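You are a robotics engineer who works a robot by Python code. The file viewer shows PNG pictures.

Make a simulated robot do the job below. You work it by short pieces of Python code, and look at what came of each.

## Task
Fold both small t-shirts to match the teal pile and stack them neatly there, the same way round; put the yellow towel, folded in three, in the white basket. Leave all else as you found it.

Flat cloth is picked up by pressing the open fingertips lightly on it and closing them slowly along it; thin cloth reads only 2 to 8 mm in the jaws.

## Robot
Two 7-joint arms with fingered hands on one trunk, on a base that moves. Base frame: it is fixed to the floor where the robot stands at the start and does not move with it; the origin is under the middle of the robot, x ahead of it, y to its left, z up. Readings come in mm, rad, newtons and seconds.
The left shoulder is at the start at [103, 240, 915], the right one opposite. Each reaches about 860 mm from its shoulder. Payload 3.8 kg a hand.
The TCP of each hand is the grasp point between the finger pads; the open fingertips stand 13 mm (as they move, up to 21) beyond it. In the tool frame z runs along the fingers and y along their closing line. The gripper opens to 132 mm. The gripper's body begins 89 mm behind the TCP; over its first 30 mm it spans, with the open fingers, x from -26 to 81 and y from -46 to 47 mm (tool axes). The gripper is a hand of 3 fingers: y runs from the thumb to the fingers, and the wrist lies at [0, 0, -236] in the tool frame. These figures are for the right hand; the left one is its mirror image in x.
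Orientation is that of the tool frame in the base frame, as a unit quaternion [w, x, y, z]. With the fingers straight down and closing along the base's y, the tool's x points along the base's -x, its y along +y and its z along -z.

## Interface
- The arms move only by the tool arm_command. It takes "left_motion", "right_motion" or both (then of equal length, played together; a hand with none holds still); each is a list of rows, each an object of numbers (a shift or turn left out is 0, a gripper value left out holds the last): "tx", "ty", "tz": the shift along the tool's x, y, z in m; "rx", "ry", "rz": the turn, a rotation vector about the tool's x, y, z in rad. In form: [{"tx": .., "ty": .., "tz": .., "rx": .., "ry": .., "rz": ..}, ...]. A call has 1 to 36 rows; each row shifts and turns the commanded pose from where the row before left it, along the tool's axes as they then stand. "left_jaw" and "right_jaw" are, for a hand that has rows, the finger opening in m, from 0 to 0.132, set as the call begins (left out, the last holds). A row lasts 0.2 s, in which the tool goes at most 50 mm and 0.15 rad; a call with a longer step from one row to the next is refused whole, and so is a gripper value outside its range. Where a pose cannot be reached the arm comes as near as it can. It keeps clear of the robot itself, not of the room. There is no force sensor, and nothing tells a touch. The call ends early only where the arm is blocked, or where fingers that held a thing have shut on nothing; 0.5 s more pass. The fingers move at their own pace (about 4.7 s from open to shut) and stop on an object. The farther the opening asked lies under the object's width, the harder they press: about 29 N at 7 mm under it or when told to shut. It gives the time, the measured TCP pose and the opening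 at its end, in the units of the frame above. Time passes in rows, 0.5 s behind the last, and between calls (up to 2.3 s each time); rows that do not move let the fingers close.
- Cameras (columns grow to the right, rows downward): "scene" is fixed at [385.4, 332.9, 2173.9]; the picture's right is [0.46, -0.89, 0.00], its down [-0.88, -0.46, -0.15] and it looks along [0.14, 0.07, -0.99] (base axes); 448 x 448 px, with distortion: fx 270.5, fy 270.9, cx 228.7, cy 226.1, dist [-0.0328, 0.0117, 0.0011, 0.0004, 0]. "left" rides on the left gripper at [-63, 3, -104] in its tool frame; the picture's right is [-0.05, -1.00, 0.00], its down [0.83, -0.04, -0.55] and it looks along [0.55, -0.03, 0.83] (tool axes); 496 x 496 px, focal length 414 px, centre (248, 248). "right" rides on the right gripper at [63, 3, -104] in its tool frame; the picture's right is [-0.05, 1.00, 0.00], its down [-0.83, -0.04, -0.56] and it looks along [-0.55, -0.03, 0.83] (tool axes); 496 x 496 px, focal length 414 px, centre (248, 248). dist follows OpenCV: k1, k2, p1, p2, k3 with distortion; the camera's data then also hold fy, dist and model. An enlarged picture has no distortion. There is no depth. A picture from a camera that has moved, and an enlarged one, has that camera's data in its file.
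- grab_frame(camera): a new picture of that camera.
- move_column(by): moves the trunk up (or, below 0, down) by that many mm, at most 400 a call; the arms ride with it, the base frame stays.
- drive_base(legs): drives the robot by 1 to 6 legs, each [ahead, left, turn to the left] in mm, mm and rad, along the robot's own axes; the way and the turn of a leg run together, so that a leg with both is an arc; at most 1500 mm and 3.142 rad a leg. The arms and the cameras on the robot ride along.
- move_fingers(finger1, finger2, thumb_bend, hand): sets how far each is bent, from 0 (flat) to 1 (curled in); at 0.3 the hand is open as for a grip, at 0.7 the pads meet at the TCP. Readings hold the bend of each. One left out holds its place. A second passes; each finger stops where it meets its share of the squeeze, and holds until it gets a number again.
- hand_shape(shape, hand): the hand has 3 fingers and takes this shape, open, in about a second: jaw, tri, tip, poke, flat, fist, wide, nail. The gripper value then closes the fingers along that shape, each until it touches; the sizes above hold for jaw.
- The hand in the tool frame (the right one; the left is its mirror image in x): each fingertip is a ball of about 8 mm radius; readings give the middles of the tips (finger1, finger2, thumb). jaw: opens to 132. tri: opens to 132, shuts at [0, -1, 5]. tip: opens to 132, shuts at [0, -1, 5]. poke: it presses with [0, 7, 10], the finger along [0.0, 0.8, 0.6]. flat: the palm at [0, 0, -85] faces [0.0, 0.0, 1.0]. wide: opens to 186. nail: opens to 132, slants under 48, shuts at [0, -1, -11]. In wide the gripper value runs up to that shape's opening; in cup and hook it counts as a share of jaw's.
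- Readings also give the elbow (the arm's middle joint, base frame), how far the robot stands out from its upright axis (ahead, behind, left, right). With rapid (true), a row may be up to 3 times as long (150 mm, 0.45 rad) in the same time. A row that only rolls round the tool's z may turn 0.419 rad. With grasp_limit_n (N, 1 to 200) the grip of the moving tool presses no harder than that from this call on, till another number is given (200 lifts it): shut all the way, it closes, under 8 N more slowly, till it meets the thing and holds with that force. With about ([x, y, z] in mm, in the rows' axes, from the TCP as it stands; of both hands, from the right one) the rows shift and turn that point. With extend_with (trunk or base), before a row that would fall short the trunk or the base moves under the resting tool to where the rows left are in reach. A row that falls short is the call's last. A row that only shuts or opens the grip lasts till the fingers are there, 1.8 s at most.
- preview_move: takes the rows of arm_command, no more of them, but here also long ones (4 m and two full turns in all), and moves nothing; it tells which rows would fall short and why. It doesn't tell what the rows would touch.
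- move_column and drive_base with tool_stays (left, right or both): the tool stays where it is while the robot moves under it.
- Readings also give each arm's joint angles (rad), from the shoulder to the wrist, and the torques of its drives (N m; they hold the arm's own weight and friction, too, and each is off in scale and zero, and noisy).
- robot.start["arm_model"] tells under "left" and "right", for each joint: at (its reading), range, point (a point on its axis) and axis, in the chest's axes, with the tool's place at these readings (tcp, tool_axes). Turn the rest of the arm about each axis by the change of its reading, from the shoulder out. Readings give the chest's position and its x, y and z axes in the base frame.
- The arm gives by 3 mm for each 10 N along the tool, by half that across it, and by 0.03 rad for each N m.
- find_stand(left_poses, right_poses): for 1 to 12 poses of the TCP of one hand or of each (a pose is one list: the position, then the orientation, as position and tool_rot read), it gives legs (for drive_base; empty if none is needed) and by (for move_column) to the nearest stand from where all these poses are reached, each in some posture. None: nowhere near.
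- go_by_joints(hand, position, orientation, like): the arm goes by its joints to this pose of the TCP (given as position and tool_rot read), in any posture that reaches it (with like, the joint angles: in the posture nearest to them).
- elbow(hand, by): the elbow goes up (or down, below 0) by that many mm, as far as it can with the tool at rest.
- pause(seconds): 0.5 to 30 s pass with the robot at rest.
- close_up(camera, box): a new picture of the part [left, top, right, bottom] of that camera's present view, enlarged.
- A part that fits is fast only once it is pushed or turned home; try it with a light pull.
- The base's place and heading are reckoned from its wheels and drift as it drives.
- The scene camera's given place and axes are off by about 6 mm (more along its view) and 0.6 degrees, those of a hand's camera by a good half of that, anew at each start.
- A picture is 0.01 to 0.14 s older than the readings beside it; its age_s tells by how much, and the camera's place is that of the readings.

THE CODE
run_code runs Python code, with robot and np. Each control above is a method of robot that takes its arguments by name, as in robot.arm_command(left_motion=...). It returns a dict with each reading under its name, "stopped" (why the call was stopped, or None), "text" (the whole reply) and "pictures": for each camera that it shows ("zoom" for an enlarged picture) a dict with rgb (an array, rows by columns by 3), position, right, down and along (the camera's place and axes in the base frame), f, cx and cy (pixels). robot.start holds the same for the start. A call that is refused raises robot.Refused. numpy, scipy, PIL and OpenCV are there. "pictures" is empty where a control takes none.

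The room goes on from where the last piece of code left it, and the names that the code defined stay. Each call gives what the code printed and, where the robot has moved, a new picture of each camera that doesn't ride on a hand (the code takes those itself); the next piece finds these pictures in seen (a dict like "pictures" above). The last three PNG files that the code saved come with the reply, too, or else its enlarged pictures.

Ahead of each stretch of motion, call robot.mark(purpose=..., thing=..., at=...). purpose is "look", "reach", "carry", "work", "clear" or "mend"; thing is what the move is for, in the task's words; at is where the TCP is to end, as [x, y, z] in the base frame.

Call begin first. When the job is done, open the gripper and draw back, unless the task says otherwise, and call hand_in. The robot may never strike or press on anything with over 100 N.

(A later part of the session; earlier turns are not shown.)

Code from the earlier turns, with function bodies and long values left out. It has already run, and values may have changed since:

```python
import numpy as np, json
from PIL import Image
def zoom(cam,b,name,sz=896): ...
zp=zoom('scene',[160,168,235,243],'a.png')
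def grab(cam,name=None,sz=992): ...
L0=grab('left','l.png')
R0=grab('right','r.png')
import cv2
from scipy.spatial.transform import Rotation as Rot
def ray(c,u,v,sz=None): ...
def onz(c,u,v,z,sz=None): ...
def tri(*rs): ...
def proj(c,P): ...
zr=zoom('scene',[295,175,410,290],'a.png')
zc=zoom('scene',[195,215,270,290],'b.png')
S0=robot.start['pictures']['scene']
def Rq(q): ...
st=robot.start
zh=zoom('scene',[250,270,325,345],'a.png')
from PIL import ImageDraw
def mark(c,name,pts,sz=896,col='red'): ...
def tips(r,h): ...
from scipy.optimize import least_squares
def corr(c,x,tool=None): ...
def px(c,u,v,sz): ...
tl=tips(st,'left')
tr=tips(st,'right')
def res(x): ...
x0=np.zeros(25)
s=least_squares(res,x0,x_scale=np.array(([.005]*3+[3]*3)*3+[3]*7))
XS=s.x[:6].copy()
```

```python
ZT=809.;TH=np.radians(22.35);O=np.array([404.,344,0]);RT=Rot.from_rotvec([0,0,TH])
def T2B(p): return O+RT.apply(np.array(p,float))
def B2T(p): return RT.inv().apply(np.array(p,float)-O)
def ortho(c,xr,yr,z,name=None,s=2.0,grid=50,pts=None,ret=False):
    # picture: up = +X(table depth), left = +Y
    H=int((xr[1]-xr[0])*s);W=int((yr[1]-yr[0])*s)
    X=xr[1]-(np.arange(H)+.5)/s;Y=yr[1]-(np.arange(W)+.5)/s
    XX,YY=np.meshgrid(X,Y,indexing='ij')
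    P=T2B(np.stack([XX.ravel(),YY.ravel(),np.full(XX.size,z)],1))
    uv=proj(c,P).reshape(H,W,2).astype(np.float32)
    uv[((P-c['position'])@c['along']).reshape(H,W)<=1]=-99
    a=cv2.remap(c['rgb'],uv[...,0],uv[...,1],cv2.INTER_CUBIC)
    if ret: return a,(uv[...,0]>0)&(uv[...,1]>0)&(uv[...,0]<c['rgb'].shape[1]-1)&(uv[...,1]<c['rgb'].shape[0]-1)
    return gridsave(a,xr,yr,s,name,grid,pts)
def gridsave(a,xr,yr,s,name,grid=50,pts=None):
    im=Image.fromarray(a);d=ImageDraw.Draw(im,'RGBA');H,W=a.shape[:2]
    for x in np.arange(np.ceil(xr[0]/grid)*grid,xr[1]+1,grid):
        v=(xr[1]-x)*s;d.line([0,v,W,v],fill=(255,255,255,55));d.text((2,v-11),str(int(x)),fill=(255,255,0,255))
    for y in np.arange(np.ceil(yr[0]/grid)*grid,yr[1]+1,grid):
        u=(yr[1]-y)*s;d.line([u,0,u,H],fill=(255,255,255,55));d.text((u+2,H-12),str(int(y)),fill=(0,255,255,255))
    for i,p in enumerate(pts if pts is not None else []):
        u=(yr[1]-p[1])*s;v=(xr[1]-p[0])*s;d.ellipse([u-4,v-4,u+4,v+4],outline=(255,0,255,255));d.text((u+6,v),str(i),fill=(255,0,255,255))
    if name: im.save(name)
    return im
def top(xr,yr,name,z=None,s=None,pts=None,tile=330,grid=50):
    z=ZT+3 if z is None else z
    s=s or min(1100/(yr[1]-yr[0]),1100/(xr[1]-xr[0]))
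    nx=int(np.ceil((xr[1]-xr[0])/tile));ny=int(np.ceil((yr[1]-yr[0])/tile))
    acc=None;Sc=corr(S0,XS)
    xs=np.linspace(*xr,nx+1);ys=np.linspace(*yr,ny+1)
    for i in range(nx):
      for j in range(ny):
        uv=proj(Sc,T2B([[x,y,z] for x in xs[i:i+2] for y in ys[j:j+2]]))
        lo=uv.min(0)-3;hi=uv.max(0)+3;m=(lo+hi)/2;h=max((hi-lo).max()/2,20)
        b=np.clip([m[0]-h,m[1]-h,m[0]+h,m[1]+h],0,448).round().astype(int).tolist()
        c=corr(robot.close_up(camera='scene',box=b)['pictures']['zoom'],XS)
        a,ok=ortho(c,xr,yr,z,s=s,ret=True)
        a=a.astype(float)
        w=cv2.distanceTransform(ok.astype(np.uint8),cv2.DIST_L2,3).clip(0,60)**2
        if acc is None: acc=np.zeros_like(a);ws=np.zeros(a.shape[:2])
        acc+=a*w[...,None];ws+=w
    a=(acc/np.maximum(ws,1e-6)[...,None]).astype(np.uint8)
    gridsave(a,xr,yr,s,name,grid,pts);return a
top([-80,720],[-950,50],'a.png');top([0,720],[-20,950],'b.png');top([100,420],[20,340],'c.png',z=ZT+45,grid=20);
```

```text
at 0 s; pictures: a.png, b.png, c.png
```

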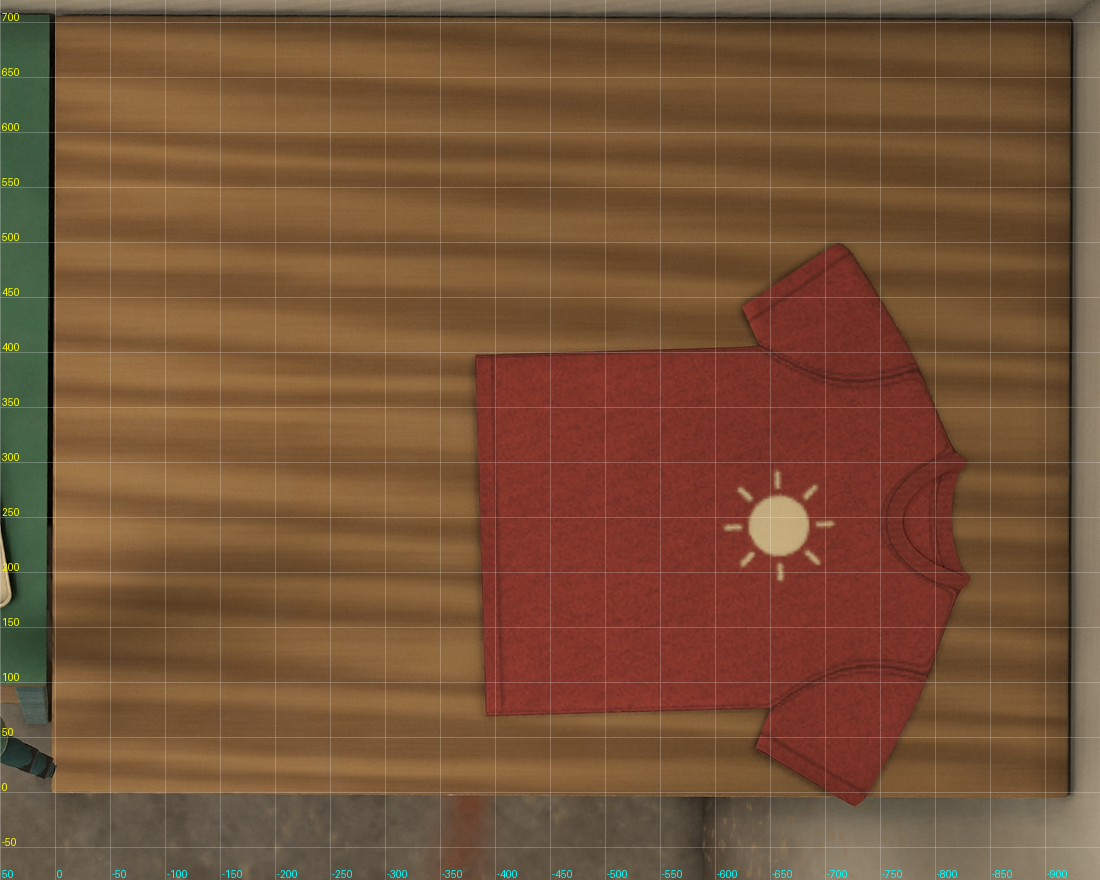

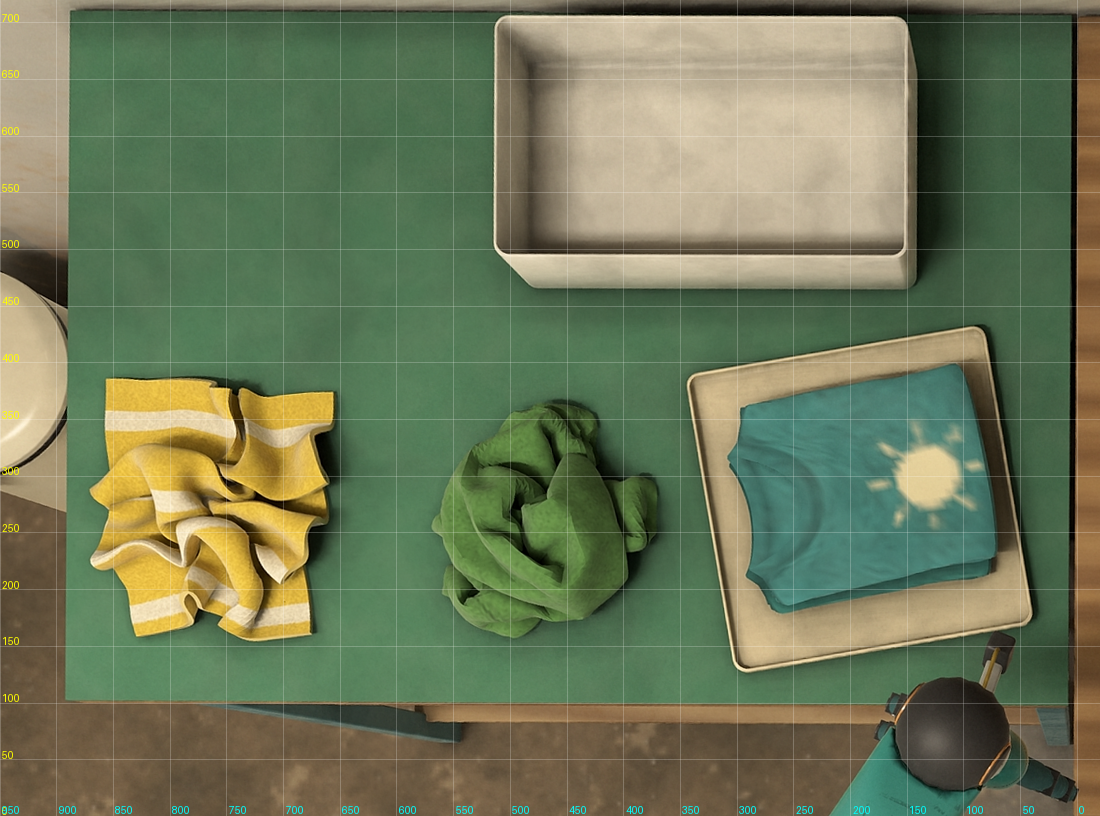

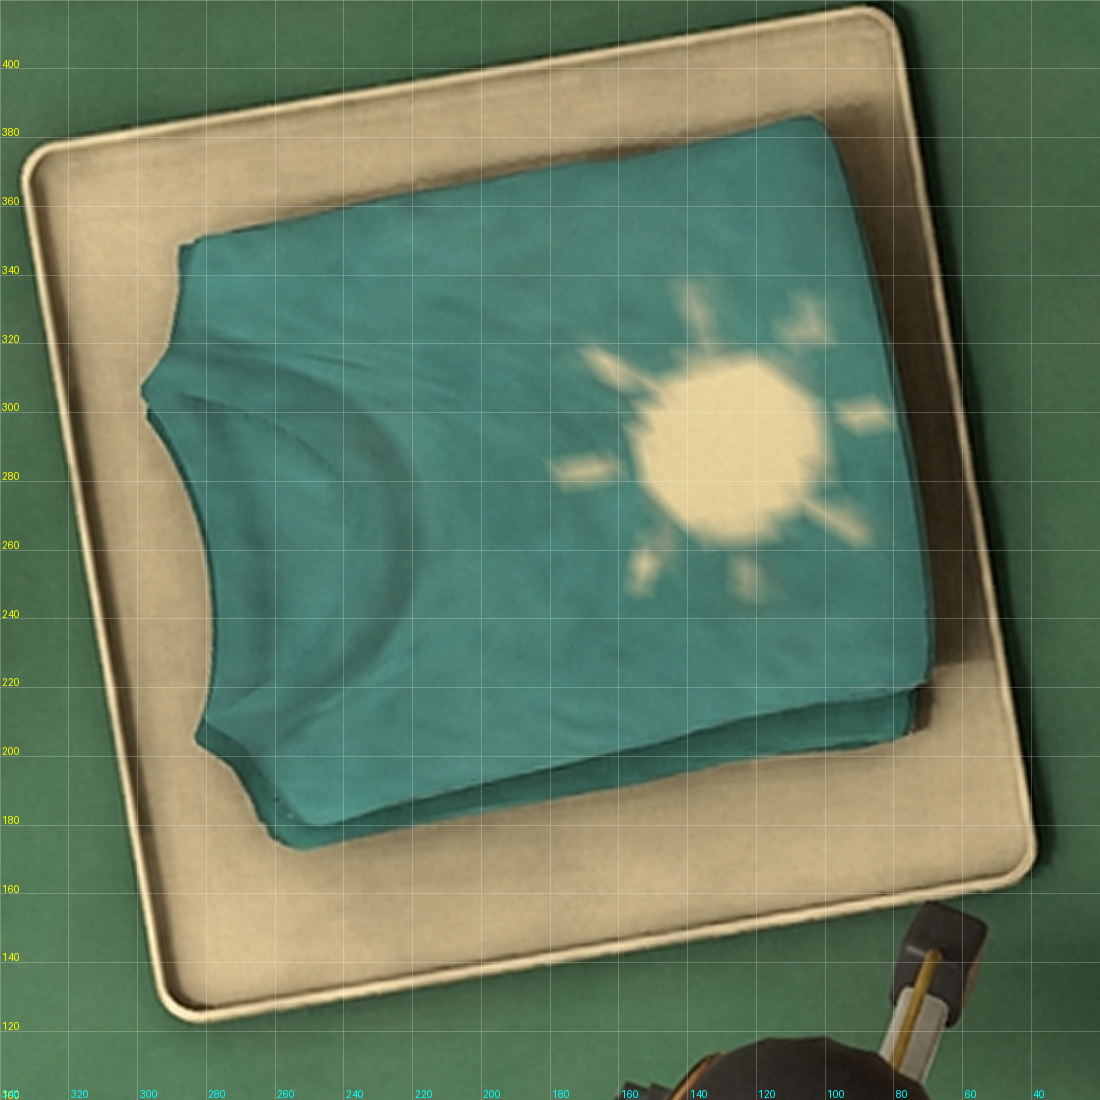

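```python
Sc0=corr(S0,XS)
print('toes',onz(L0,730,303,10,992),onz(L0,885,310,10,992))
print('knee',tri(ray(L0,850,425,992),ray(corr(zh,XS),300,800,896)))
AM=st['arm_model']
def fk(h,q):
    m=AM[h];P=np.array(m['point']);A=np.array(m['axis']);A=A/np.linalg.norm(A,axis=1)[:,None]
    R=np.eye(3);t=np.zeros(3);pts=[];ax=[]
    for i in range(7):
        pts.append(R@P[i]+t);ax.append(R@A[i])
        Ri=cv2.Rodrigues(A[i]*(q[i]-m['at'][i]))[0]
        t=R@(P[i]-Ri@P[i])+t;R=R@Ri
    return R@np.array(m['tcp'])+t,R@np.array(m['tool_axes']).T,np.array(pts),np.array(ax)
def chest(r): return np.array(r['chest position']),np.array(r['chest axes']).T
cp,cR=chest(st)
for h in('left','right'):
    p,R,pts,ax=fk(h,st[h+'_joint angles']);print(cp+cR@p,(cR@R).round(2));print((cp+pts@cR.T).round())
    print('up',np.linalg.norm(pts[3]-pts[1]),'fore',np.linalg.norm(pts[5]-pts[3]))
    for q in ([0]*7,[0,0,0,1.57,0,0,0]):
        p,R,pts,ax=fk(h,q);print('zero',p.round(),R.round(2).tolist(),pts[[1,3,5]].round().tolist())
def Q(R):
    q=R.as_quat();return [float(q[3]),float(q[0]),float(q[1]),float(q[2])]
def ori(yaw,tilt=0,tdir=0):
    # table frame; yaw: direction of tool y (deg from +X); fingers lean by tilt toward the direction tdir
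    y=np.array([np.cos(np.radians(yaw)),np.sin(np.radians(yaw)),0]);z=np.array([0,0,-1.])
    R=Rot.from_matrix(np.stack([np.cross(y,z),y,z],1))
    d=np.array([np.cos(np.radians(tdir)),np.sin(np.radians(tdir)),0])
    return Rot.from_rotvec(np.cross(z,d)*np.radians(tilt))*R
def pose(p,R): return list(map(float,T2B(p)))+Q(RT*R)
r=robot.find_stand(left_poses=[pose([147,-405,822],ori(0)),pose([147,-405,1200],ori(0,45))],right_poses=[pose([160,-795,822],ori(0)),pose([160,-795,1200],ori(0,45))]);print(r)
r=robot.preview_move(left_motion=[dict(tx=-0.1)]);print(r)
```

```text
toes [102.2392414  110.44519361  10.        ] [105.3119013  -98.14750392  10.        ]
knee (array([ 73.9, -87.5, 201.5]), [91.9, 91.9])
[418.75797587 436.0462562  967.62620005] [[-1.   -0.01  0.  ]
 [-0.01  1.    0.  ]
 [-0.    0.   -1.  ]]
[[  85.  174.  919.]
 [ 103.  240.  915.]
 [ 103.  313.  979.]
 [ 131.  479. 1133.]
 [ 224.  480. 1169.]
 [ 419.  435. 1204.]
 [ 419.  436. 1149.]]
up 323.69555238510327 fore 299.02792448560325
zero [  20.  243. -856.] [[0.0, 1.0, -0.0], [1.0, 0.0, 0.0], [0.0, -0.0, -1.0]] [[20.0, 243.0, 0.0], [50.0, 243.0, -322.0], [20.0, 243.0, -620.0]]
zero [ 584.  243. -352.] [[-0.0, 0.0, 1.0], [1.0, 0.0, 0.0], [0.0, 1.0, -0.0]] [[20.0, 243.0, 0.0], [50.0, 243.0, -322.0], [347.0, 243.0, -352.0]]
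[ 361.81149523   73.47498862 1021.17533907] [[-1. -0.  0.]
 [-0.  1.  0.]
 [-0.  0. -1.]]
[[  85. -174.  919.]
 [ 113. -231.  946.]
 [ 191. -232. 1003.]
 [ 367. -204. 1144.]
 [ 381. -118. 1192.]
 [ 361.   73. 1258.]
 [ 361.   73. 1202.]]
up 323.68468063194797 fore 299.06713281299926
zero [  20. -243. -856.] [[0.0, 1.0, 0.0], [1.0, -0.0, 0.0], [0.0, 0.0, -1.0]] [[20.0, -243.0, -0.0], [50.0, -243.0, -322.0], [20.0, -243.0, -620.0]]
zero [ 584. -243. -352.] [[-0.0, 0.0, 1.0], [1.0, -0.0, 0.0], [0.0, 1.0, -0.0]] [[20.0, -243.0, -0.0], [50.0, -243.0, -322.0], [347.0, -243.0, -352.0]]
{'stopped': None, 'text': 'legs: [[300.0, -225.0, 0.0]]\nby: 100.0', 'legs': [[300.0, -225.0, 0.0]], 'by': 100.0, 'pictures': {}}
{'stopped': None, 'text': 'every row is in reach\nleft fingertips at the last pose, as now bent (base frame): [[530.0, 511.0, 962.0], [506.0, 511.0, 962.0], [519.0, 362.0, 963.0]]', 'every row is in reach': '', 'left fingertips at the last pose, as now bent (base frame)': [[530.0, 511.0, 962.0], [506.0, 511.0, 962.0], [519.0, 362.0, 963.0]], 'pictures': {}}
at 0 s; pictures: scene
```

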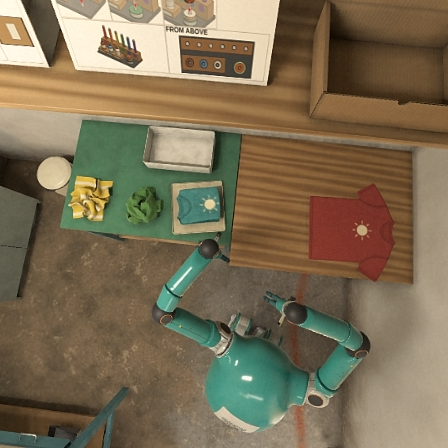

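```python
robot.mark(purpose='reach',thing='red t-shirt',at=list(map(float,T2B([147,-405,900]))))
r=robot.move_column(by=240,tool_stays='both');print(r['text']);last=r
```

```text
clock: 5.6
left_position: [418.5, 436.3, 966.3]
left_tool_rot: [-0.001, -0.002, 1.0, 0.003]
left_opening: 131.9
left_shape: jaw
left_bend: [0.3, 0.3, 0.3]
left_fingertips: [[-12.3, 73.5, 5.3], [11.5, 73.8, 5.0], [-0.6, -74.5, 4.0]]
left_joint angles: [-0.553, 2.395, 0.342, 1.693, -0.89, 1.0, -1.356]
left_joint torques: [9.56, 2.78, 5.23, -3.82, -0.07, 0.02, 0.03]
left_elbow: [160.0, 466.0, 1348.1]
right_position: [361.8, 73.8, 1019.6]
right_tool_rot: [0.001, -0.002, 1.0, 0.002]
right_opening: 131.9
right_shape: jaw
right_bend: [0.3, 0.3, 0.3]
right_fingertips: [[11.6, 73.8, 5.0], [-11.6, 74.5, 5.2], [0.9, -74.6, 4.0]]
right_joint angles: [2.105, 0.513, -1.475, 1.724, 1.913, -1.381, 0.033]
right_joint torques: [14.25, 6.25, 6.64, -1.43, 0.02, -0.07, 0.07]
right_elbow: [343.9, -222.1, 1300.9]
trunk travel left (down, up): [-464.0, 17.0]
robot x, y, heading: [-0.2, -0.2, 0.002]
stands out: [500.0, 280.0, 540.0, 310.0]
chest position: [-2.4, 0.1, 1169.3]
chest axes: [[0.9793, 0.0, -0.2026], [0.0, 1.0, 0.0], [0.2026, 0.0, 0.9793]]
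at 6 s; pictures: scene
```

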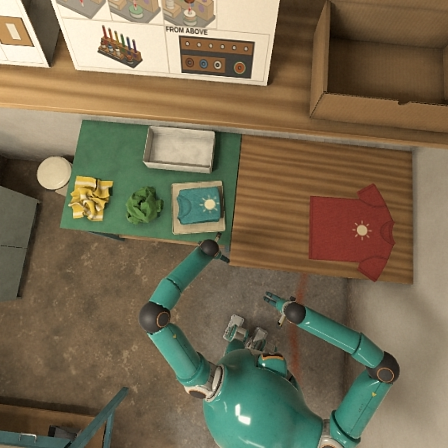

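```python
zb=zoom('scene',[195,300,343,448],'a.png')
L1=grab('left','b.png')
RNG=np.array(AM['left']['range'])
def ikall(h,p,R,cp,cR,n=36):
    """all postures for a TCP pose in the base frame, by swivel angle"""
    pc=cR.T@(np.array(p)-cp);Rc=cR.T@R.as_matrix();out=[]
    rng=np.random.default_rng(0)
    for k in range(n):
        q=rng.uniform(RNG[:,0]*.9,RNG[:,1]*.9)
        for it in range(40):
            a,Ra,pts,ax=fk(h,q);e=np.r_[(pc-a)/300,cv2.Rodrigues(Rc@Ra.T)[0].ravel()]
            if np.linalg.norm(e)<2e-3:break
            J=np.vstack([np.cross(ax,a-pts).T/300,ax.T])
            dq=J.T@np.linalg.solve(J@J.T+.01*np.eye(6),e);dq*=min(1,.6/np.abs(dq).max())
            q=np.clip(q+dq,RNG[:,0],RNG[:,1])
        else: continue
        out.append((np.minimum(q-RNG[:,0],RNG[:,1]-q).min(),q,cp+cR@pts[3]))
    return sorted(out,key=lambda t:-t[0])
def chest_at(X,Y,hd,z=1169.3,bow=0.204,dx=-2.4):
    R=Rot.from_rotvec([0,0,np.radians(hd)])
    return np.array([X,Y,0])+R.apply([dx,0,z]),(R*Rot.from_rotvec([0,bow,0])).as_matrix()
def showik(h,p,R,ch,k=5):
    o=ikall(h,p,R,*ch);print(h,p,len(o))
    for m,q,e in o[:k]: print('  ',round(m,2),q.round(2),e.round())
ch=chest_at(-270,-480,-10)
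for yaw in(0,180):
    print('yaw',yaw)
    showik('right',[160,-795,822],ori(yaw),ch)
    showik('left',[147,-405,822],ori(yaw),ch)
print(B2T([0,0,0]))
```

```text
yaw 0
right [160, -795, 822] 9
   0.61 [ 1.28  1.06 -1.24  1.7  -1.74  1.37 -2.39] [ -73. -971. 1124.]
   0.5 [ 1.13  1.   -1.    1.69  1.29 -1.51  0.72] [ -83. -968. 1085.]
   0.48 [ 1.11  0.99 -0.97  1.69 -1.86  1.53 -2.43] [ -84. -967. 1079.]
   0.26 [ 0.93  0.83 -0.65  1.69  1.09 -1.75  0.62] [ -96. -945. 1020.]
   0.07 [ 2.05 -0.34  2.4   1.69 -1.55 -1.13 -1.12] [  16. -566. 1186.]
left [147, -405, 822] 11
   0.53 [ 1.26  0.94 -1.24  1.99 -1.86  1.45 -1.66] [  93. -114. 1101.]
   0.52 [ 1.23  0.93 -1.2   1.99 -1.87  1.48 -1.67] [  91. -113. 1093.]
   0.43 [ 1.14  0.89 -1.08  1.98  1.22 -1.58  1.45] [  82. -113. 1067.]
   0.37 [ 1.08  0.86 -1.    1.98  1.18 -1.64  1.42] [  75. -115. 1049.]
   0.29 [ 1.01  0.82 -0.9   1.98  1.14 -1.71  1.39] [  66. -119. 1028.]
yaw 180
right [160, -795, 822] 13
   0.68 [ 1.73  1.06 -1.89  1.7  -1.46  0.99  0.76] [ -42. -946. 1219.]
   0.39 [ 1.03  0.93 -0.84  1.69 -1.93  1.61  0.68] [ -89. -961. 1056.]
   0.38 [ 1.02  0.92 -0.82  1.69 -1.95  1.63  0.67] [ -90. -959. 1051.]
   0.33 [ 0.98  0.89 -0.75  1.69 -1.99  1.68  0.65] [ -93. -954. 1038.]
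   0.31 [ 1.96  0.95 -2.25  1.69 -1.24  0.76  0.69] [ -21. -909. 1267.]
left [147, -405, 822] 8
   0.52 [ 1.28  0.95 -1.26  1.99 -1.85  1.44  1.49] [  94. -114. 1105.]
   0.33 [ 1.04  0.84 -0.95  1.98 -1.98  1.68  1.4 ] [  71. -116. 1039.]
   0.32 [ 1.03  0.83 -0.93  1.98 -1.99  1.69  1.4 ] [  69. -117. 1035.]
   0.18 [ 0.92  0.74 -0.77  1.98 -2.09  1.82  1.33] [  52. -128.  998.]
   0.11 [ 2.19  0.67 -2.46  1.97 -1.31  0.49  1.5 ] [ 108. -260. 1317.]
[-504.46141816 -164.53169175    0.        ]
at 6 s; pictures: a.png, b.png
```

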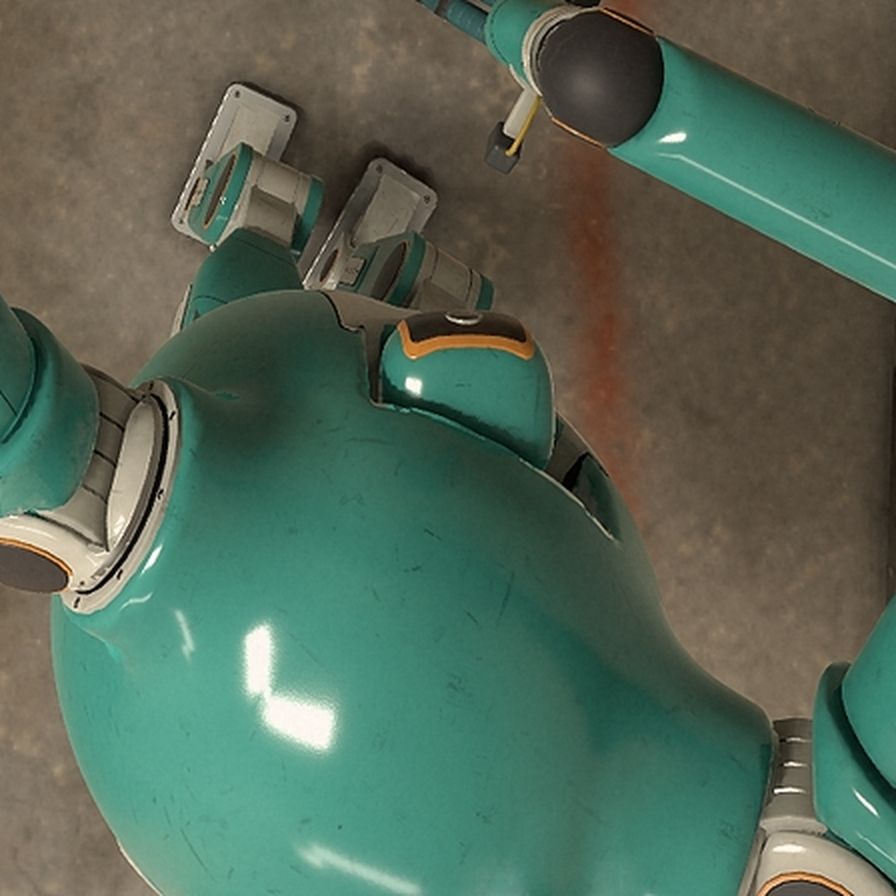

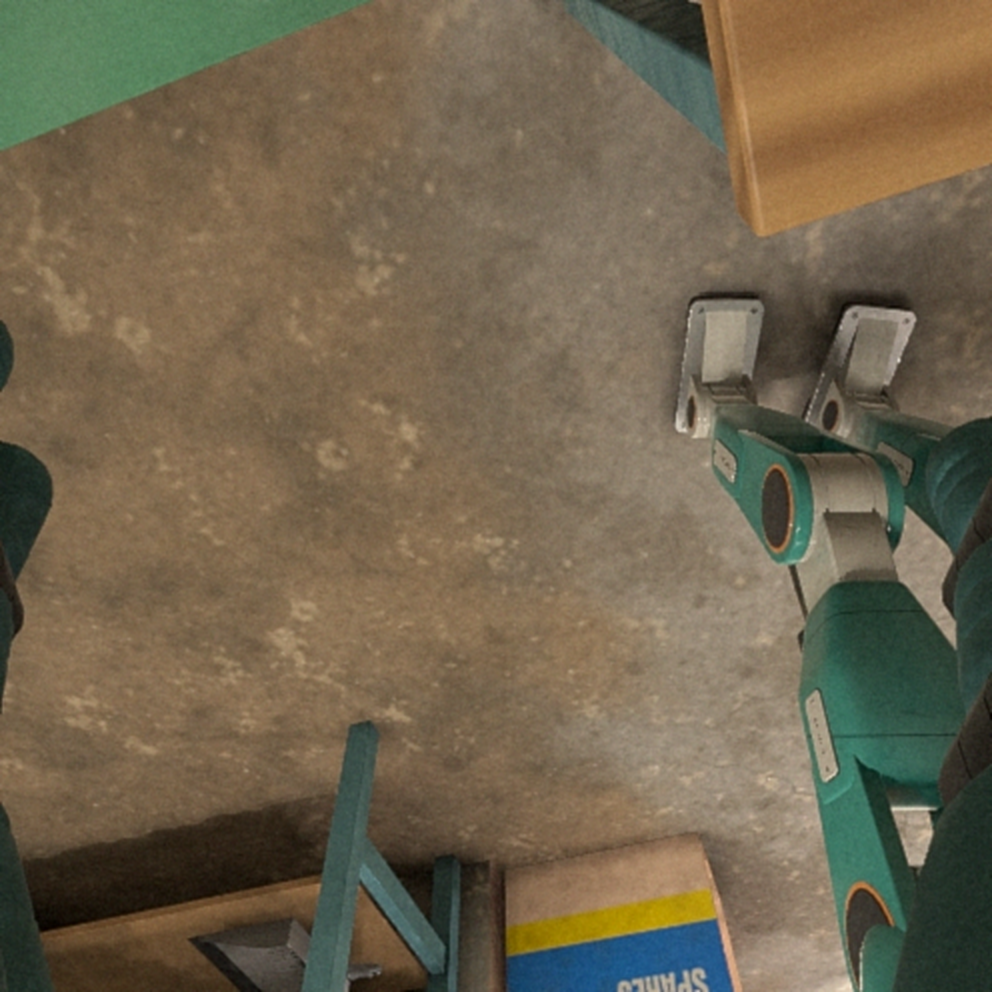

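```python
zbc=corr(zb,XS)
for uv,z in(((470,315),1230),((640,530),1100),((200,310),1100),((270,200),400)): print(onz(zbc,*uv,z,896).round())
for z in(1500,1550,1600,1700,1800): print(z,B2T(onz(Sc0,880,2,z,1344)).round(),B2T(onz(Sc0,880,385,z,1344)).round(),B2T(onz(Sc0,1330,160,z,1344)).round())
# robot's told frame <-> table frame (corrected after each drive)
FR=dict(O=O.copy(),R=RT)
def t2r(p): return FR['O']+FR['R'].apply(np.array(p,float))
def r2t(p): return FR['R'].inv().apply(np.array(p,float)-FR['O'])
CMD={}
def sync(r,hs=('left','right')):
    for h in hs: CMD[h]=(np.array(r[h+'_position'],float),Rq(r[h+'_tool_rot']))
def cur(h): return r2t(CMD[h][0]),FR['R'].inv()*CMD[h][1]
def show(r):
    global last;last=r
    print('t',r['clock'],'stopped',r['stopped'])
    for h in('left','right'):
        p=r2t(r[h+'_position']);R=(FR['R'].inv()*Rq(r[h+'_tool_rot'])).as_matrix()
        print(h,p.round(1),'err',(p-cur(h)[0]).round(1),'y',R[:,1].round(2),'z',R[:,2].round(2),'open',r[h+'_opening'],'elb',r2t(r[h+'_elbow']).round())
        print('    q',r[h+'_joint angles'],'tau',r[h+'_joint torques'],'tips',r[h+'_fingertips'])
    b=r['robot x, y, heading'];print('base',r2t([b[0],b[1],0])[:2].round(),round(np.degrees(b[2]-FR['R'].as_rotvec()[2]),1),'chest z',r['chest position'][2])
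from scipy.interpolate import PchipInterpolator,CubicSpline
from scipy.spatial.transform import Slerp,RotationSpline
def plan(W,v=40,w=.12,n=None,ease=True,spline='pchip'):
    """W: {hand:[(p,R),...]} waypoints in the table frame, same count per hand -> poses per row"""
    hs=list(W);K=len(W[hs[0]]);P={};RR={}
    for h in hs:
        p0,R0_=cur(h);P[h]=[p0];RR[h]=[R0_]
        for p,R in W[h]: P[h].append(np.array(p,float) if p is not None else P[h][-1]);RR[h].append(R if R is not None else RR[h][-1])
        P[h]=np.array(P[h])
    d=np.array([max(max(np.linalg.norm(P[h][k+1]-P[h][k])/v,(RR[h][k].inv()*RR[h][k+1]).magnitude()/w) for h in hs) for k in range(K)]).clip(1e-3)
    s=np.r_[0,np.cumsum(d)];N=n or max(1,int(np.ceil(s[-1]+(2 if ease else 0))))
    while True:
        sp=np.ones(N)
        if ease and N>=5: sp[0]=sp[-1]=.35;sp[1]=sp[-2]=.7
        u=(np.cumsum(sp)/sp.sum()*s[-1]).clip(0,s[-1]);out={};ok=True
        for h in hs:
            if spline=='lin' or K==1: pp=np.stack([np.interp(u,s,P[h][:,i]) for i in range(3)],1)
            else: pp=PchipInterpolator(s,P[h])(u)
            rr=Slerp(s,Rot.concatenate(RR[h]))(u);out[h]=[(pp[i],rr[i]) for i in range(N)]
            a=np.linalg.norm(np.diff(np.vstack([P[h][0],pp]),axis=0),axis=1).max();ra=Rot.concatenate([RR[h][0],rr]);b=(ra[:-1].inv()*ra[1:]).magnitude().max()
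            ok&=a<49.5 and b<.148
        if ok: return out
        N+=1
def torows(h,poses):
    p,R=CMD[h];rows=[]
    for pt,Rt in poses:
        p2=t2r(pt);R2=FR['R']*Rt;t=R.inv().apply(p2-p)/1000;r=(R.inv()*R2).as_rotvec()
        rows.append(dict(zip(('tx','ty','tz','rx','ry','rz'),map(lambda x:round(float(x),6),np.r_[t,r]))));p,R=p2,R2
    return rows,(p,R)
def prev(pl):
    N=len(next(iter(pl.values())));k=int(np.ceil(N/36));idx=sorted(set(list(range(k-1,N,k))+[N-1]))
    r=robot.preview_move(**{h+'_motion':torows(h,[pl[h][i] for i in idx])[0] for h in pl});t=r['text']
    print(N,'rows:',' | '.join(l for l in t.split('\n') if 'fingertips' not in l));return 'every row is in reach' in t
def run(pl,jaw={},quiet=False,**kw):
    N=len(next(iter(pl.values())))
    for a in range(0,N,36):
        args=dict(kw);end={}
        for h in pl:
            args[h+'_motion'],end[h]=torows(h,pl[h][a:a+36])
            if h in jaw and a==0: args[h+'_jaw']=jaw[h]/1000
        r=robot.arm_command(**args)
        for h in pl: CMD[h]=end[h]
        if r['stopped']:
            print('STOPPED',r['stopped']);show(r);sync(r,list(pl));return r
    global last;last=r
    if not quiet: show(r)
    return r
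def mk(purpose,thing,p): robot.mark(purpose=purpose,thing=thing,at=[round(float(x),1) for x in t2r(p)])
def leg(X,Y,hd):
    b=last['robot x, y, heading'];t=t2r([X,Y,0]);th=np.radians(hd)+FR['R'].as_rotvec()[2]-b[2]
    d=Rot.from_rotvec([0,0,-b[2]]).apply([t[0]-b[0],t[1]-b[1],0])[:2]
    V=np.eye(2) if abs(th)<1e-4 else np.array([[np.sin(th),-(1-np.cos(th))],[1-np.cos(th),np.sin(th)]])/th
    a=np.linalg.solve(V,d);return [round(float(a[0]),1),round(float(a[1]),1),round(float(th),4)]
sync(last);show(last);print(leg(-210,-270,0))
```

```text
[ 213.   79. 1230.]
[ 126. -105. 1100.]
[ 111.  196. 1100.]
[ 64.  91. 400.]
1500 [ 783. -113. 1500.] [ 370. -136. 1500.] [ 650. -554. 1500.]
1550 [ 723. -105. 1550.] [ 341. -126. 1550.] [ 600. -513. 1550.]
1600 [ 664.  -96. 1600.] [ 312. -116. 1600.] [ 550. -472. 1600.]
1700 [ 545.  -80. 1700.] [ 254.  -96. 1700.] [ 451. -390. 1700.]
1800 [ 426.  -63. 1800.] [ 196.  -76. 1800.] [ 352. -308. 1800.]
t 5.6 stopped None
left [ 48.5  79.9 966.3] err [0. 0. 0.] y [0.38 0.93 0.01] z [ 0.    0.01 -1.  ] open 131.9 elb [-179.  206. 1348.]
    q [-0.553, 2.395, 0.342, 1.693, -0.89, 1.0, -1.356] tau [9.56, 2.78, 5.23, -3.82, -0.07, 0.02, 0.03] tips [[-12.3, 73.5, 5.3], [11.5, 73.8, 5.0], [-0.6, -74.5, 4.0]]
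right [-141.8 -233.9 1019.6] err [0. 0. 0.] y [0.38 0.93 0.  ] z [ 0.  0. -1.] open 131.9 elb [-271. -501. 1301.]
    q [2.105, 0.513, -1.475, 1.724, 1.913, -1.381, 0.033] tau [14.25, 6.25, 6.64, -1.43, 0.02, -0.07, 0.07] tips [[11.6, 73.8, 5.0], [-11.6, 74.5, 5.2], [0.9, -74.6, 4.0]]
base [-505. -165.] -22.2 chest z 1169.3
[311.5, -46.8, 0.3881]
at 6 s; pictures: none, as the robot has not moved
```

```python
mk('reach','red t-shirt',[147,-405,900])
r=robot.drive_base(legs=[leg(-235,-270,0)]);sync(r);show(r)
L2=grab('left','a.png');R2=grab('right','b.png')
```

```text
t 7.8 stopped None
left [186.8 170.  967.7] err [0. 0. 0.] y [-0.01  1.    0.01] z [-0.    0.01 -1.  ] open 131.9 elb [ -72.  196. 1349.]
    q [-0.55, 2.395, 0.342, 1.693, -0.89, 1.002, -1.356] tau [8.61, 3.49, 5.6, -4.04, -0.07, -0.11, 0.0] tips [[-12.3, 73.5, 5.3], [11.5, 73.8, 5.0], [-0.6, -74.5, 4.0]]
right [ 133.6 -193.4 1021.5] err [0. 0. 0.] y [-0.01  1.    0.  ] z [ 0.  0. -1.] open 131.9 elb [ 121. -490. 1302.]
    q [2.107, 0.515, -1.475, 1.726, 1.913, -1.382, 0.035] tau [13.55, 5.78, 6.67, -1.48, -0.12, 0.16, 0.08] tips [[11.6, 73.8, 5.0], [-11.6, 74.5, 5.2], [0.9, -74.6, 4.0]]
base [-223. -271.] 0.5 chest z 1169.3
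at 8 s; pictures: scene, a.png, b.png
```

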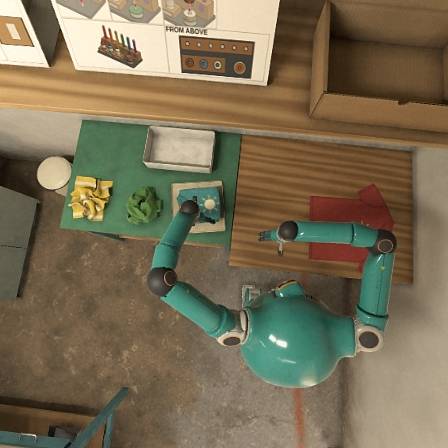

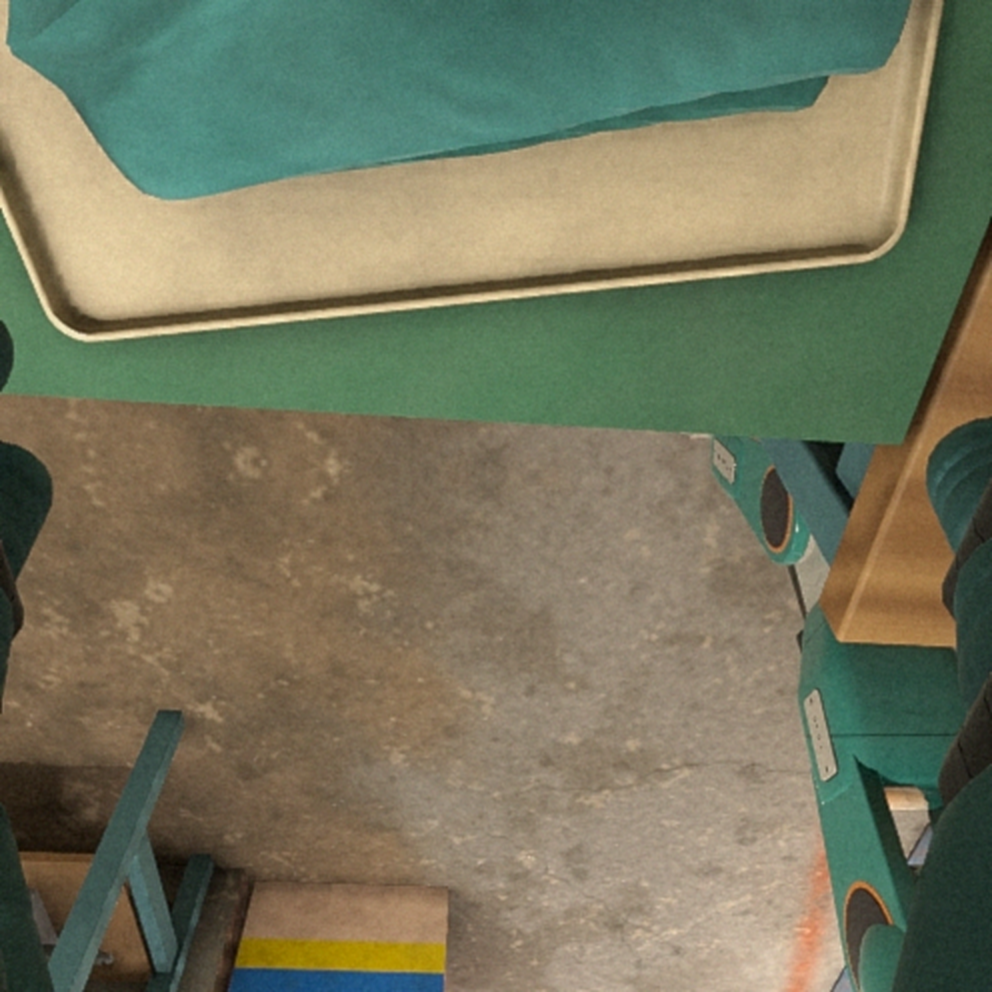

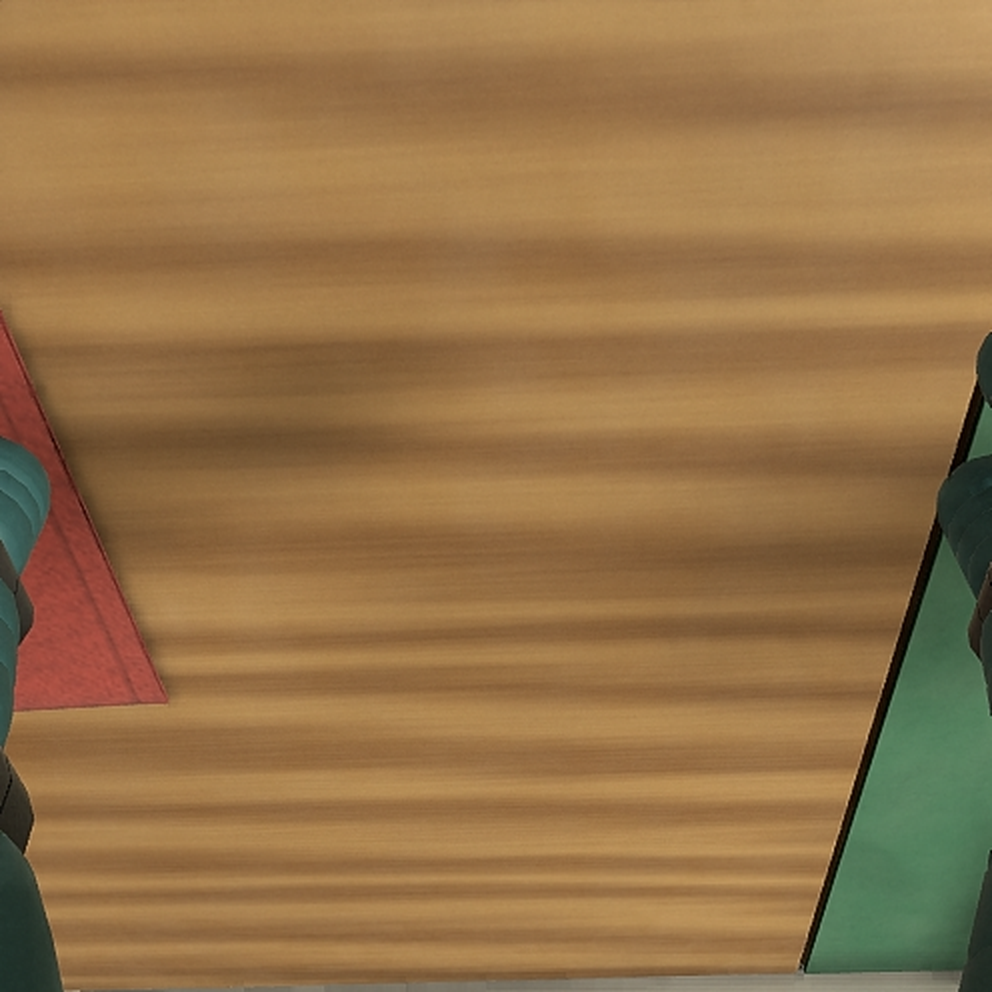

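```python
def sray(X,Y,z=812): 
    o=Sc0['position'];d=T2B([X,Y,z])-o;return o,d/np.linalg.norm(d)
def tt(*rs):
    p,e=tri(*rs);return B2T(p).round(1),e
zcc=corr(zc,XS);zpc=corr(zp,XS);zrc=corr(zr,XS)
print('wood FL',tt(ray(zcc,406,599,896),ray(L2,840,641,992)))
print('green FR',tt(ray(zcc,416,364,896),ray(L2,905,443,992)))
print('teal collar tip',tt(ray(zpc,207,592,896),ray(L2,8,45,992)))
print('teal near-right',tt(ray(zpc,716,606,896),ray(L2,886,66,992)))
print('teal lower near-right',tt(ray(zpc,703,641,896),ray(L2,812,107,992)))
print('tray NL',tt(ray(zpc,162,786,896),ray(L2,66,334,992)))
print('tray NR',tt(ray(zpc,774,746,896),ray(L2,897,253,992)))
print('far hem',tt(ray(zrc,116,166,896),ray(R2,168,703,992)),tt(ray(R0,628,963,992),ray(R2,168,703,992)))
print('wood BL',tt(sray(706,1),ray(R2,801,968,992)))
print(B2T(onz(R2,168,703,812,992)),B2T(onz(R2,801,968,809,992)),B2T(onz(L2,840,641,809,992)),B2T(onz(L2,905,443,809,992)))
```

```text
wood FL (array([-6.000e-01,  2.500e+00,  7.948e+02]), [0.4, 0.4])
green FR (array([100. ,   7.2, 791.7]), [0.7, 0.7])
teal collar tip (array([215.6, 291.4, 833.8]), [7.5, 7.5])
teal near-right (array([228.7,  70.3, 822.6]), [1.6, 1.6])
teal lower near-right (array([215.9,  76.8, 795.9]), [0.4, 0.4])
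tray NL (array([131.2, 304.1, 814.5]), [6.4, 6.4])
tray NR (array([174. ,  40. , 800.8]), [1.6, 1.6])
far hem (array([ 394.2, -376.4,  825. ]), [3.0, 3.0]) (array([ 413. , -384.1,  808.9]), [0.8, 0.8])
wood BL (array([699.6,   4.9, 819.9]), [4.3, 4.3])
[ 409.05774918 -381.26137913  812.        ] [718.62440745  15.33318637 809.        ] [ 12.05516533  11.64864409 809.        ] [109.6837979   17.03147215 809.        ]
at 8 s; pictures: none, as the robot has not moved
```

```python
pl=plan({'left':[([160,-345,930],ori(180))],'right':[([165,-725,930],ori(0))]},v=42)
if prev(pl):
    mk('reach','red t-shirt',[147,-405,820])
    run(pl,jaw={'left':40,'right':40})
    L3=grab('left','a.png');R3=grab('right','b.png')
```

```text
16 rows: left hand would fall short: row 8, 9, 10, 11, 12, 13, 14, 15 (row 8: joint 1, 2 at its end (1 is at the shoulder); short by 26.0 mm and 0.07 rad; the last pose is in reach with the trunk moved by -250.0 mm; with extend_with the robot looks for a place from which the rows are in reach)
at 8 s; pictures: scene
```

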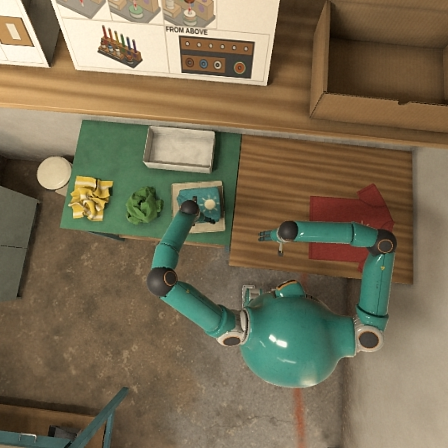

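```python
pl=plan({'right':[([165,-725,930],ori(0))]},v=42)
ch=chest(last)
o=ikall('left',t2r([160,-345,930]),FR['R']*ori(180),*ch,n=80)
for m,q,e in o: print(round(m,2),q.round(2),r2t(e).round())
if prev(pl):
    mk('reach','red t-shirt',[160,-795,820])
    run(pl,jaw={'right':40})
    R3=grab('right','b.png')
```

```text
0.6 [ 1.85  0.42 -1.44  1.64 -1.49  1.41  1.58] [ 134.  -50. 1211.]
0.55 [ 2.33  0.33 -2.02  1.64 -0.93  0.89  1.37] [  88. -112. 1340.]
0.54 [ 2.33  0.33 -2.02  1.64  2.22 -0.88 -1.78] [  87. -114. 1341.]
0.48 [ 1.74  0.4  -1.32  1.64 -1.59  1.53  1.59] [ 135.  -47. 1179.]
0.48 [ 1.74  0.4  -1.31  1.64 -1.59  1.53  1.59] [ 135.  -47. 1179.]
0.46 [ 2.4   0.29 -2.1   1.63 -0.8   0.82  1.29] [  75. -128. 1354.]
0.46 [ 2.4   0.29 -2.1   1.63  2.34 -0.82 -1.85] [  75. -128. 1354.]
0.36 [ 1.64  0.36 -1.19  1.64 -1.68  1.65  1.58] [ 133.  -47. 1146.]
0.35 [ 2.49  0.23 -2.22  1.63 -0.6   0.74  1.16] [  56. -151. 1370.]
0.31 [ 2.52  0.21 -2.25  1.63 -0.53  0.72  1.11] [  50. -159. 1373.]
0.26 [ 1.56  0.32 -1.1   1.64 -1.77  1.75  1.57] [ 129.  -51. 1120.]
0.26 [ 1.56  0.32 -1.1   1.64 -1.77  1.75  1.57] [ 129.  -51. 1120.]
0.26 [ 1.56  0.32 -1.1   1.63 -1.77  1.75  1.56] [ 129.  -51. 1119.]
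0.22 [ 1.53  0.3  -1.06  1.63 -1.81  1.79  1.55] [ 126.  -54. 1108.]
0.21 [ 1.52  0.3  -1.05  1.63 -1.81  1.8   1.55] [ 126.  -54. 1106.]
0.18 [ 1.5   0.28 -1.02  1.63 -1.84  1.83  1.55] [ 124.  -56. 1098.]
0.0 [ 1.36  0.18 -0.85  1.63  1.11 -2.01 -1.67] [ 106.  -74. 1052.]
0.0 [ 1.36  0.18 -0.85  1.63 -2.03  2.01  1.47] [ 106.  -74. 1052.]
0.0 [ 1.36  0.18 -0.85  1.63 -2.03  2.01  1.47] [ 106.  -74. 1052.]
0.0 [ 2.74 -0.05 -2.57  1.62  0.26  0.67  0.52] [ -16. -236. 1382.]
0.0 [ 1.36  0.18 -0.85  1.63  1.11 -2.01 -1.67] [ 106.  -74. 1052.]
16 rows: every row is in reach
t 11.8 stopped None
left [188.7 169.6 967. ] err [ 1.9 -0.4 -0.7] y [-0.01  1.    0.01] z [-0.    0.01 -1.  ] open 131.9 elb [ -71.  196. 1349.]
    q [-0.552, 2.395, 0.342, 1.693, -0.89, 1.002, -1.356] tau [9.13, 3.21, 5.65, -4.24, -0.03, -0.04, -0.05] tips [[-12.3, 73.5, 5.3], [11.5, 73.8, 5.0], [-0.6, -74.5, 4.0]]
right [ 167.1 -725.4  928.9] err [ 2.1 -0.4 -1.1] y [ 1.  0. -0.] z [-0. -0. -1.] open 38.5 elb [-100. -810. 1265.]
    q [1.7, 1.778, -1.756, 1.888, 1.761, -1.215, 0.407] tau [8.56, 3.01, 6.43, -0.56, -0.03, 0.07, 0.04] tips [[12.9, 27.7, 4.5], [-12.4, 28.2, 5.1], [-0.3, -28.7, 3.3]]
base [-225. -277.] 0.7 chest z 1169.5
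at 12 s; pictures: scene, b.png
```

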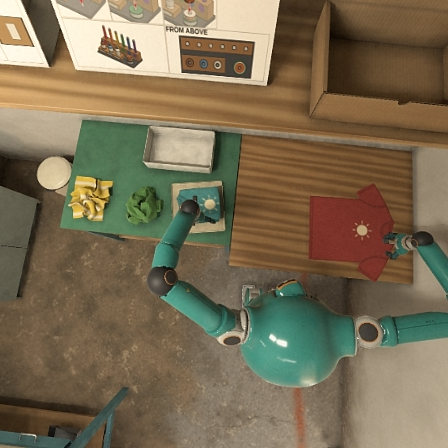

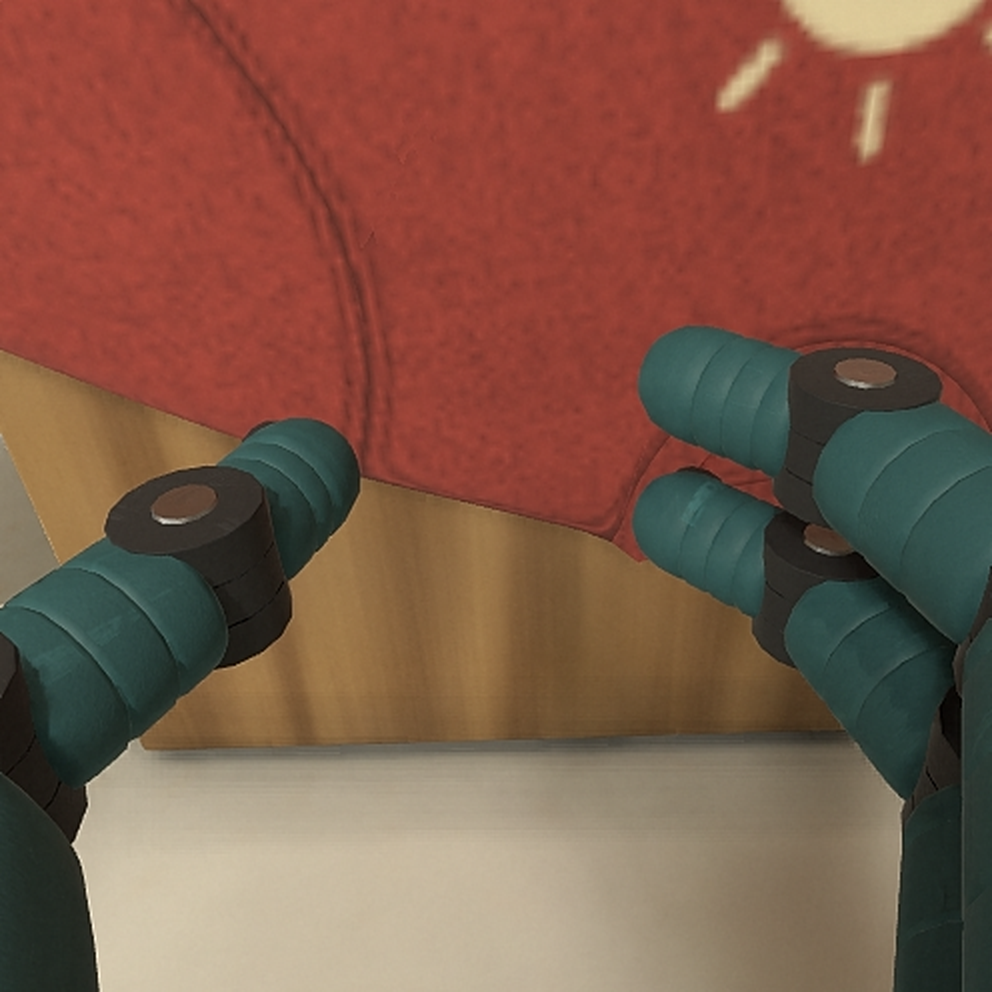

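```python
def goj(h,p,R,like=None):
    kw=dict(like=[float(x) for x in like]) if like is not None else {}
    r=robot.go_by_joints(hand=h,position=[float(x) for x in t2r(p)],orientation=Q(FR['R']*R),**kw)
    CMD[h]=(t2r(p),FR['R']*R);show(r)
    if r['stopped']: sync(r,[h])
    return r
mk('reach','red t-shirt',[147,-405,820])
goj('left',[160,-345,950],ori(180),[1.95,0.42,-1.55,1.64,-1.4,1.3,1.56])
L3=grab('left','a.png')
```

```text
t 17.4 stopped None
left [ 160.4 -345.2  949.9] err [ 0.4 -0.2 -0.1] y [-1.  0.  0.] z [-0.  0. -1.] open 131.9 elb [ 131.  -54. 1247.]
    q [1.953, 0.438, -1.511, 1.646, -1.377, 1.347, 1.567] tau [15.2, 3.6, 8.36, -0.96, 0.06, -0.06, 0.03] tips [[-12.3, 73.5, 5.3], [11.5, 73.8, 5.0], [-0.6, -74.5, 4.0]]
right [ 166.9 -725.   929.3] err [ 1.9 -0.  -0.7] y [ 1.  0. -0.] z [-0. -0. -1.] open 38.5 elb [-100. -810. 1265.]
    q [1.7, 1.777, -1.758, 1.89, 1.761, -1.215, 0.407] tau [8.22, 4.11, 6.53, -0.57, 0.04, 0.07, 0.07] tips [[12.9, 27.7, 4.5], [-12.4, 28.2, 5.1], [-0.3, -28.7, 3.3]]
base [-225. -277.] 0.7 chest z 1169.7
at 17 s; pictures: scene, a.png
```

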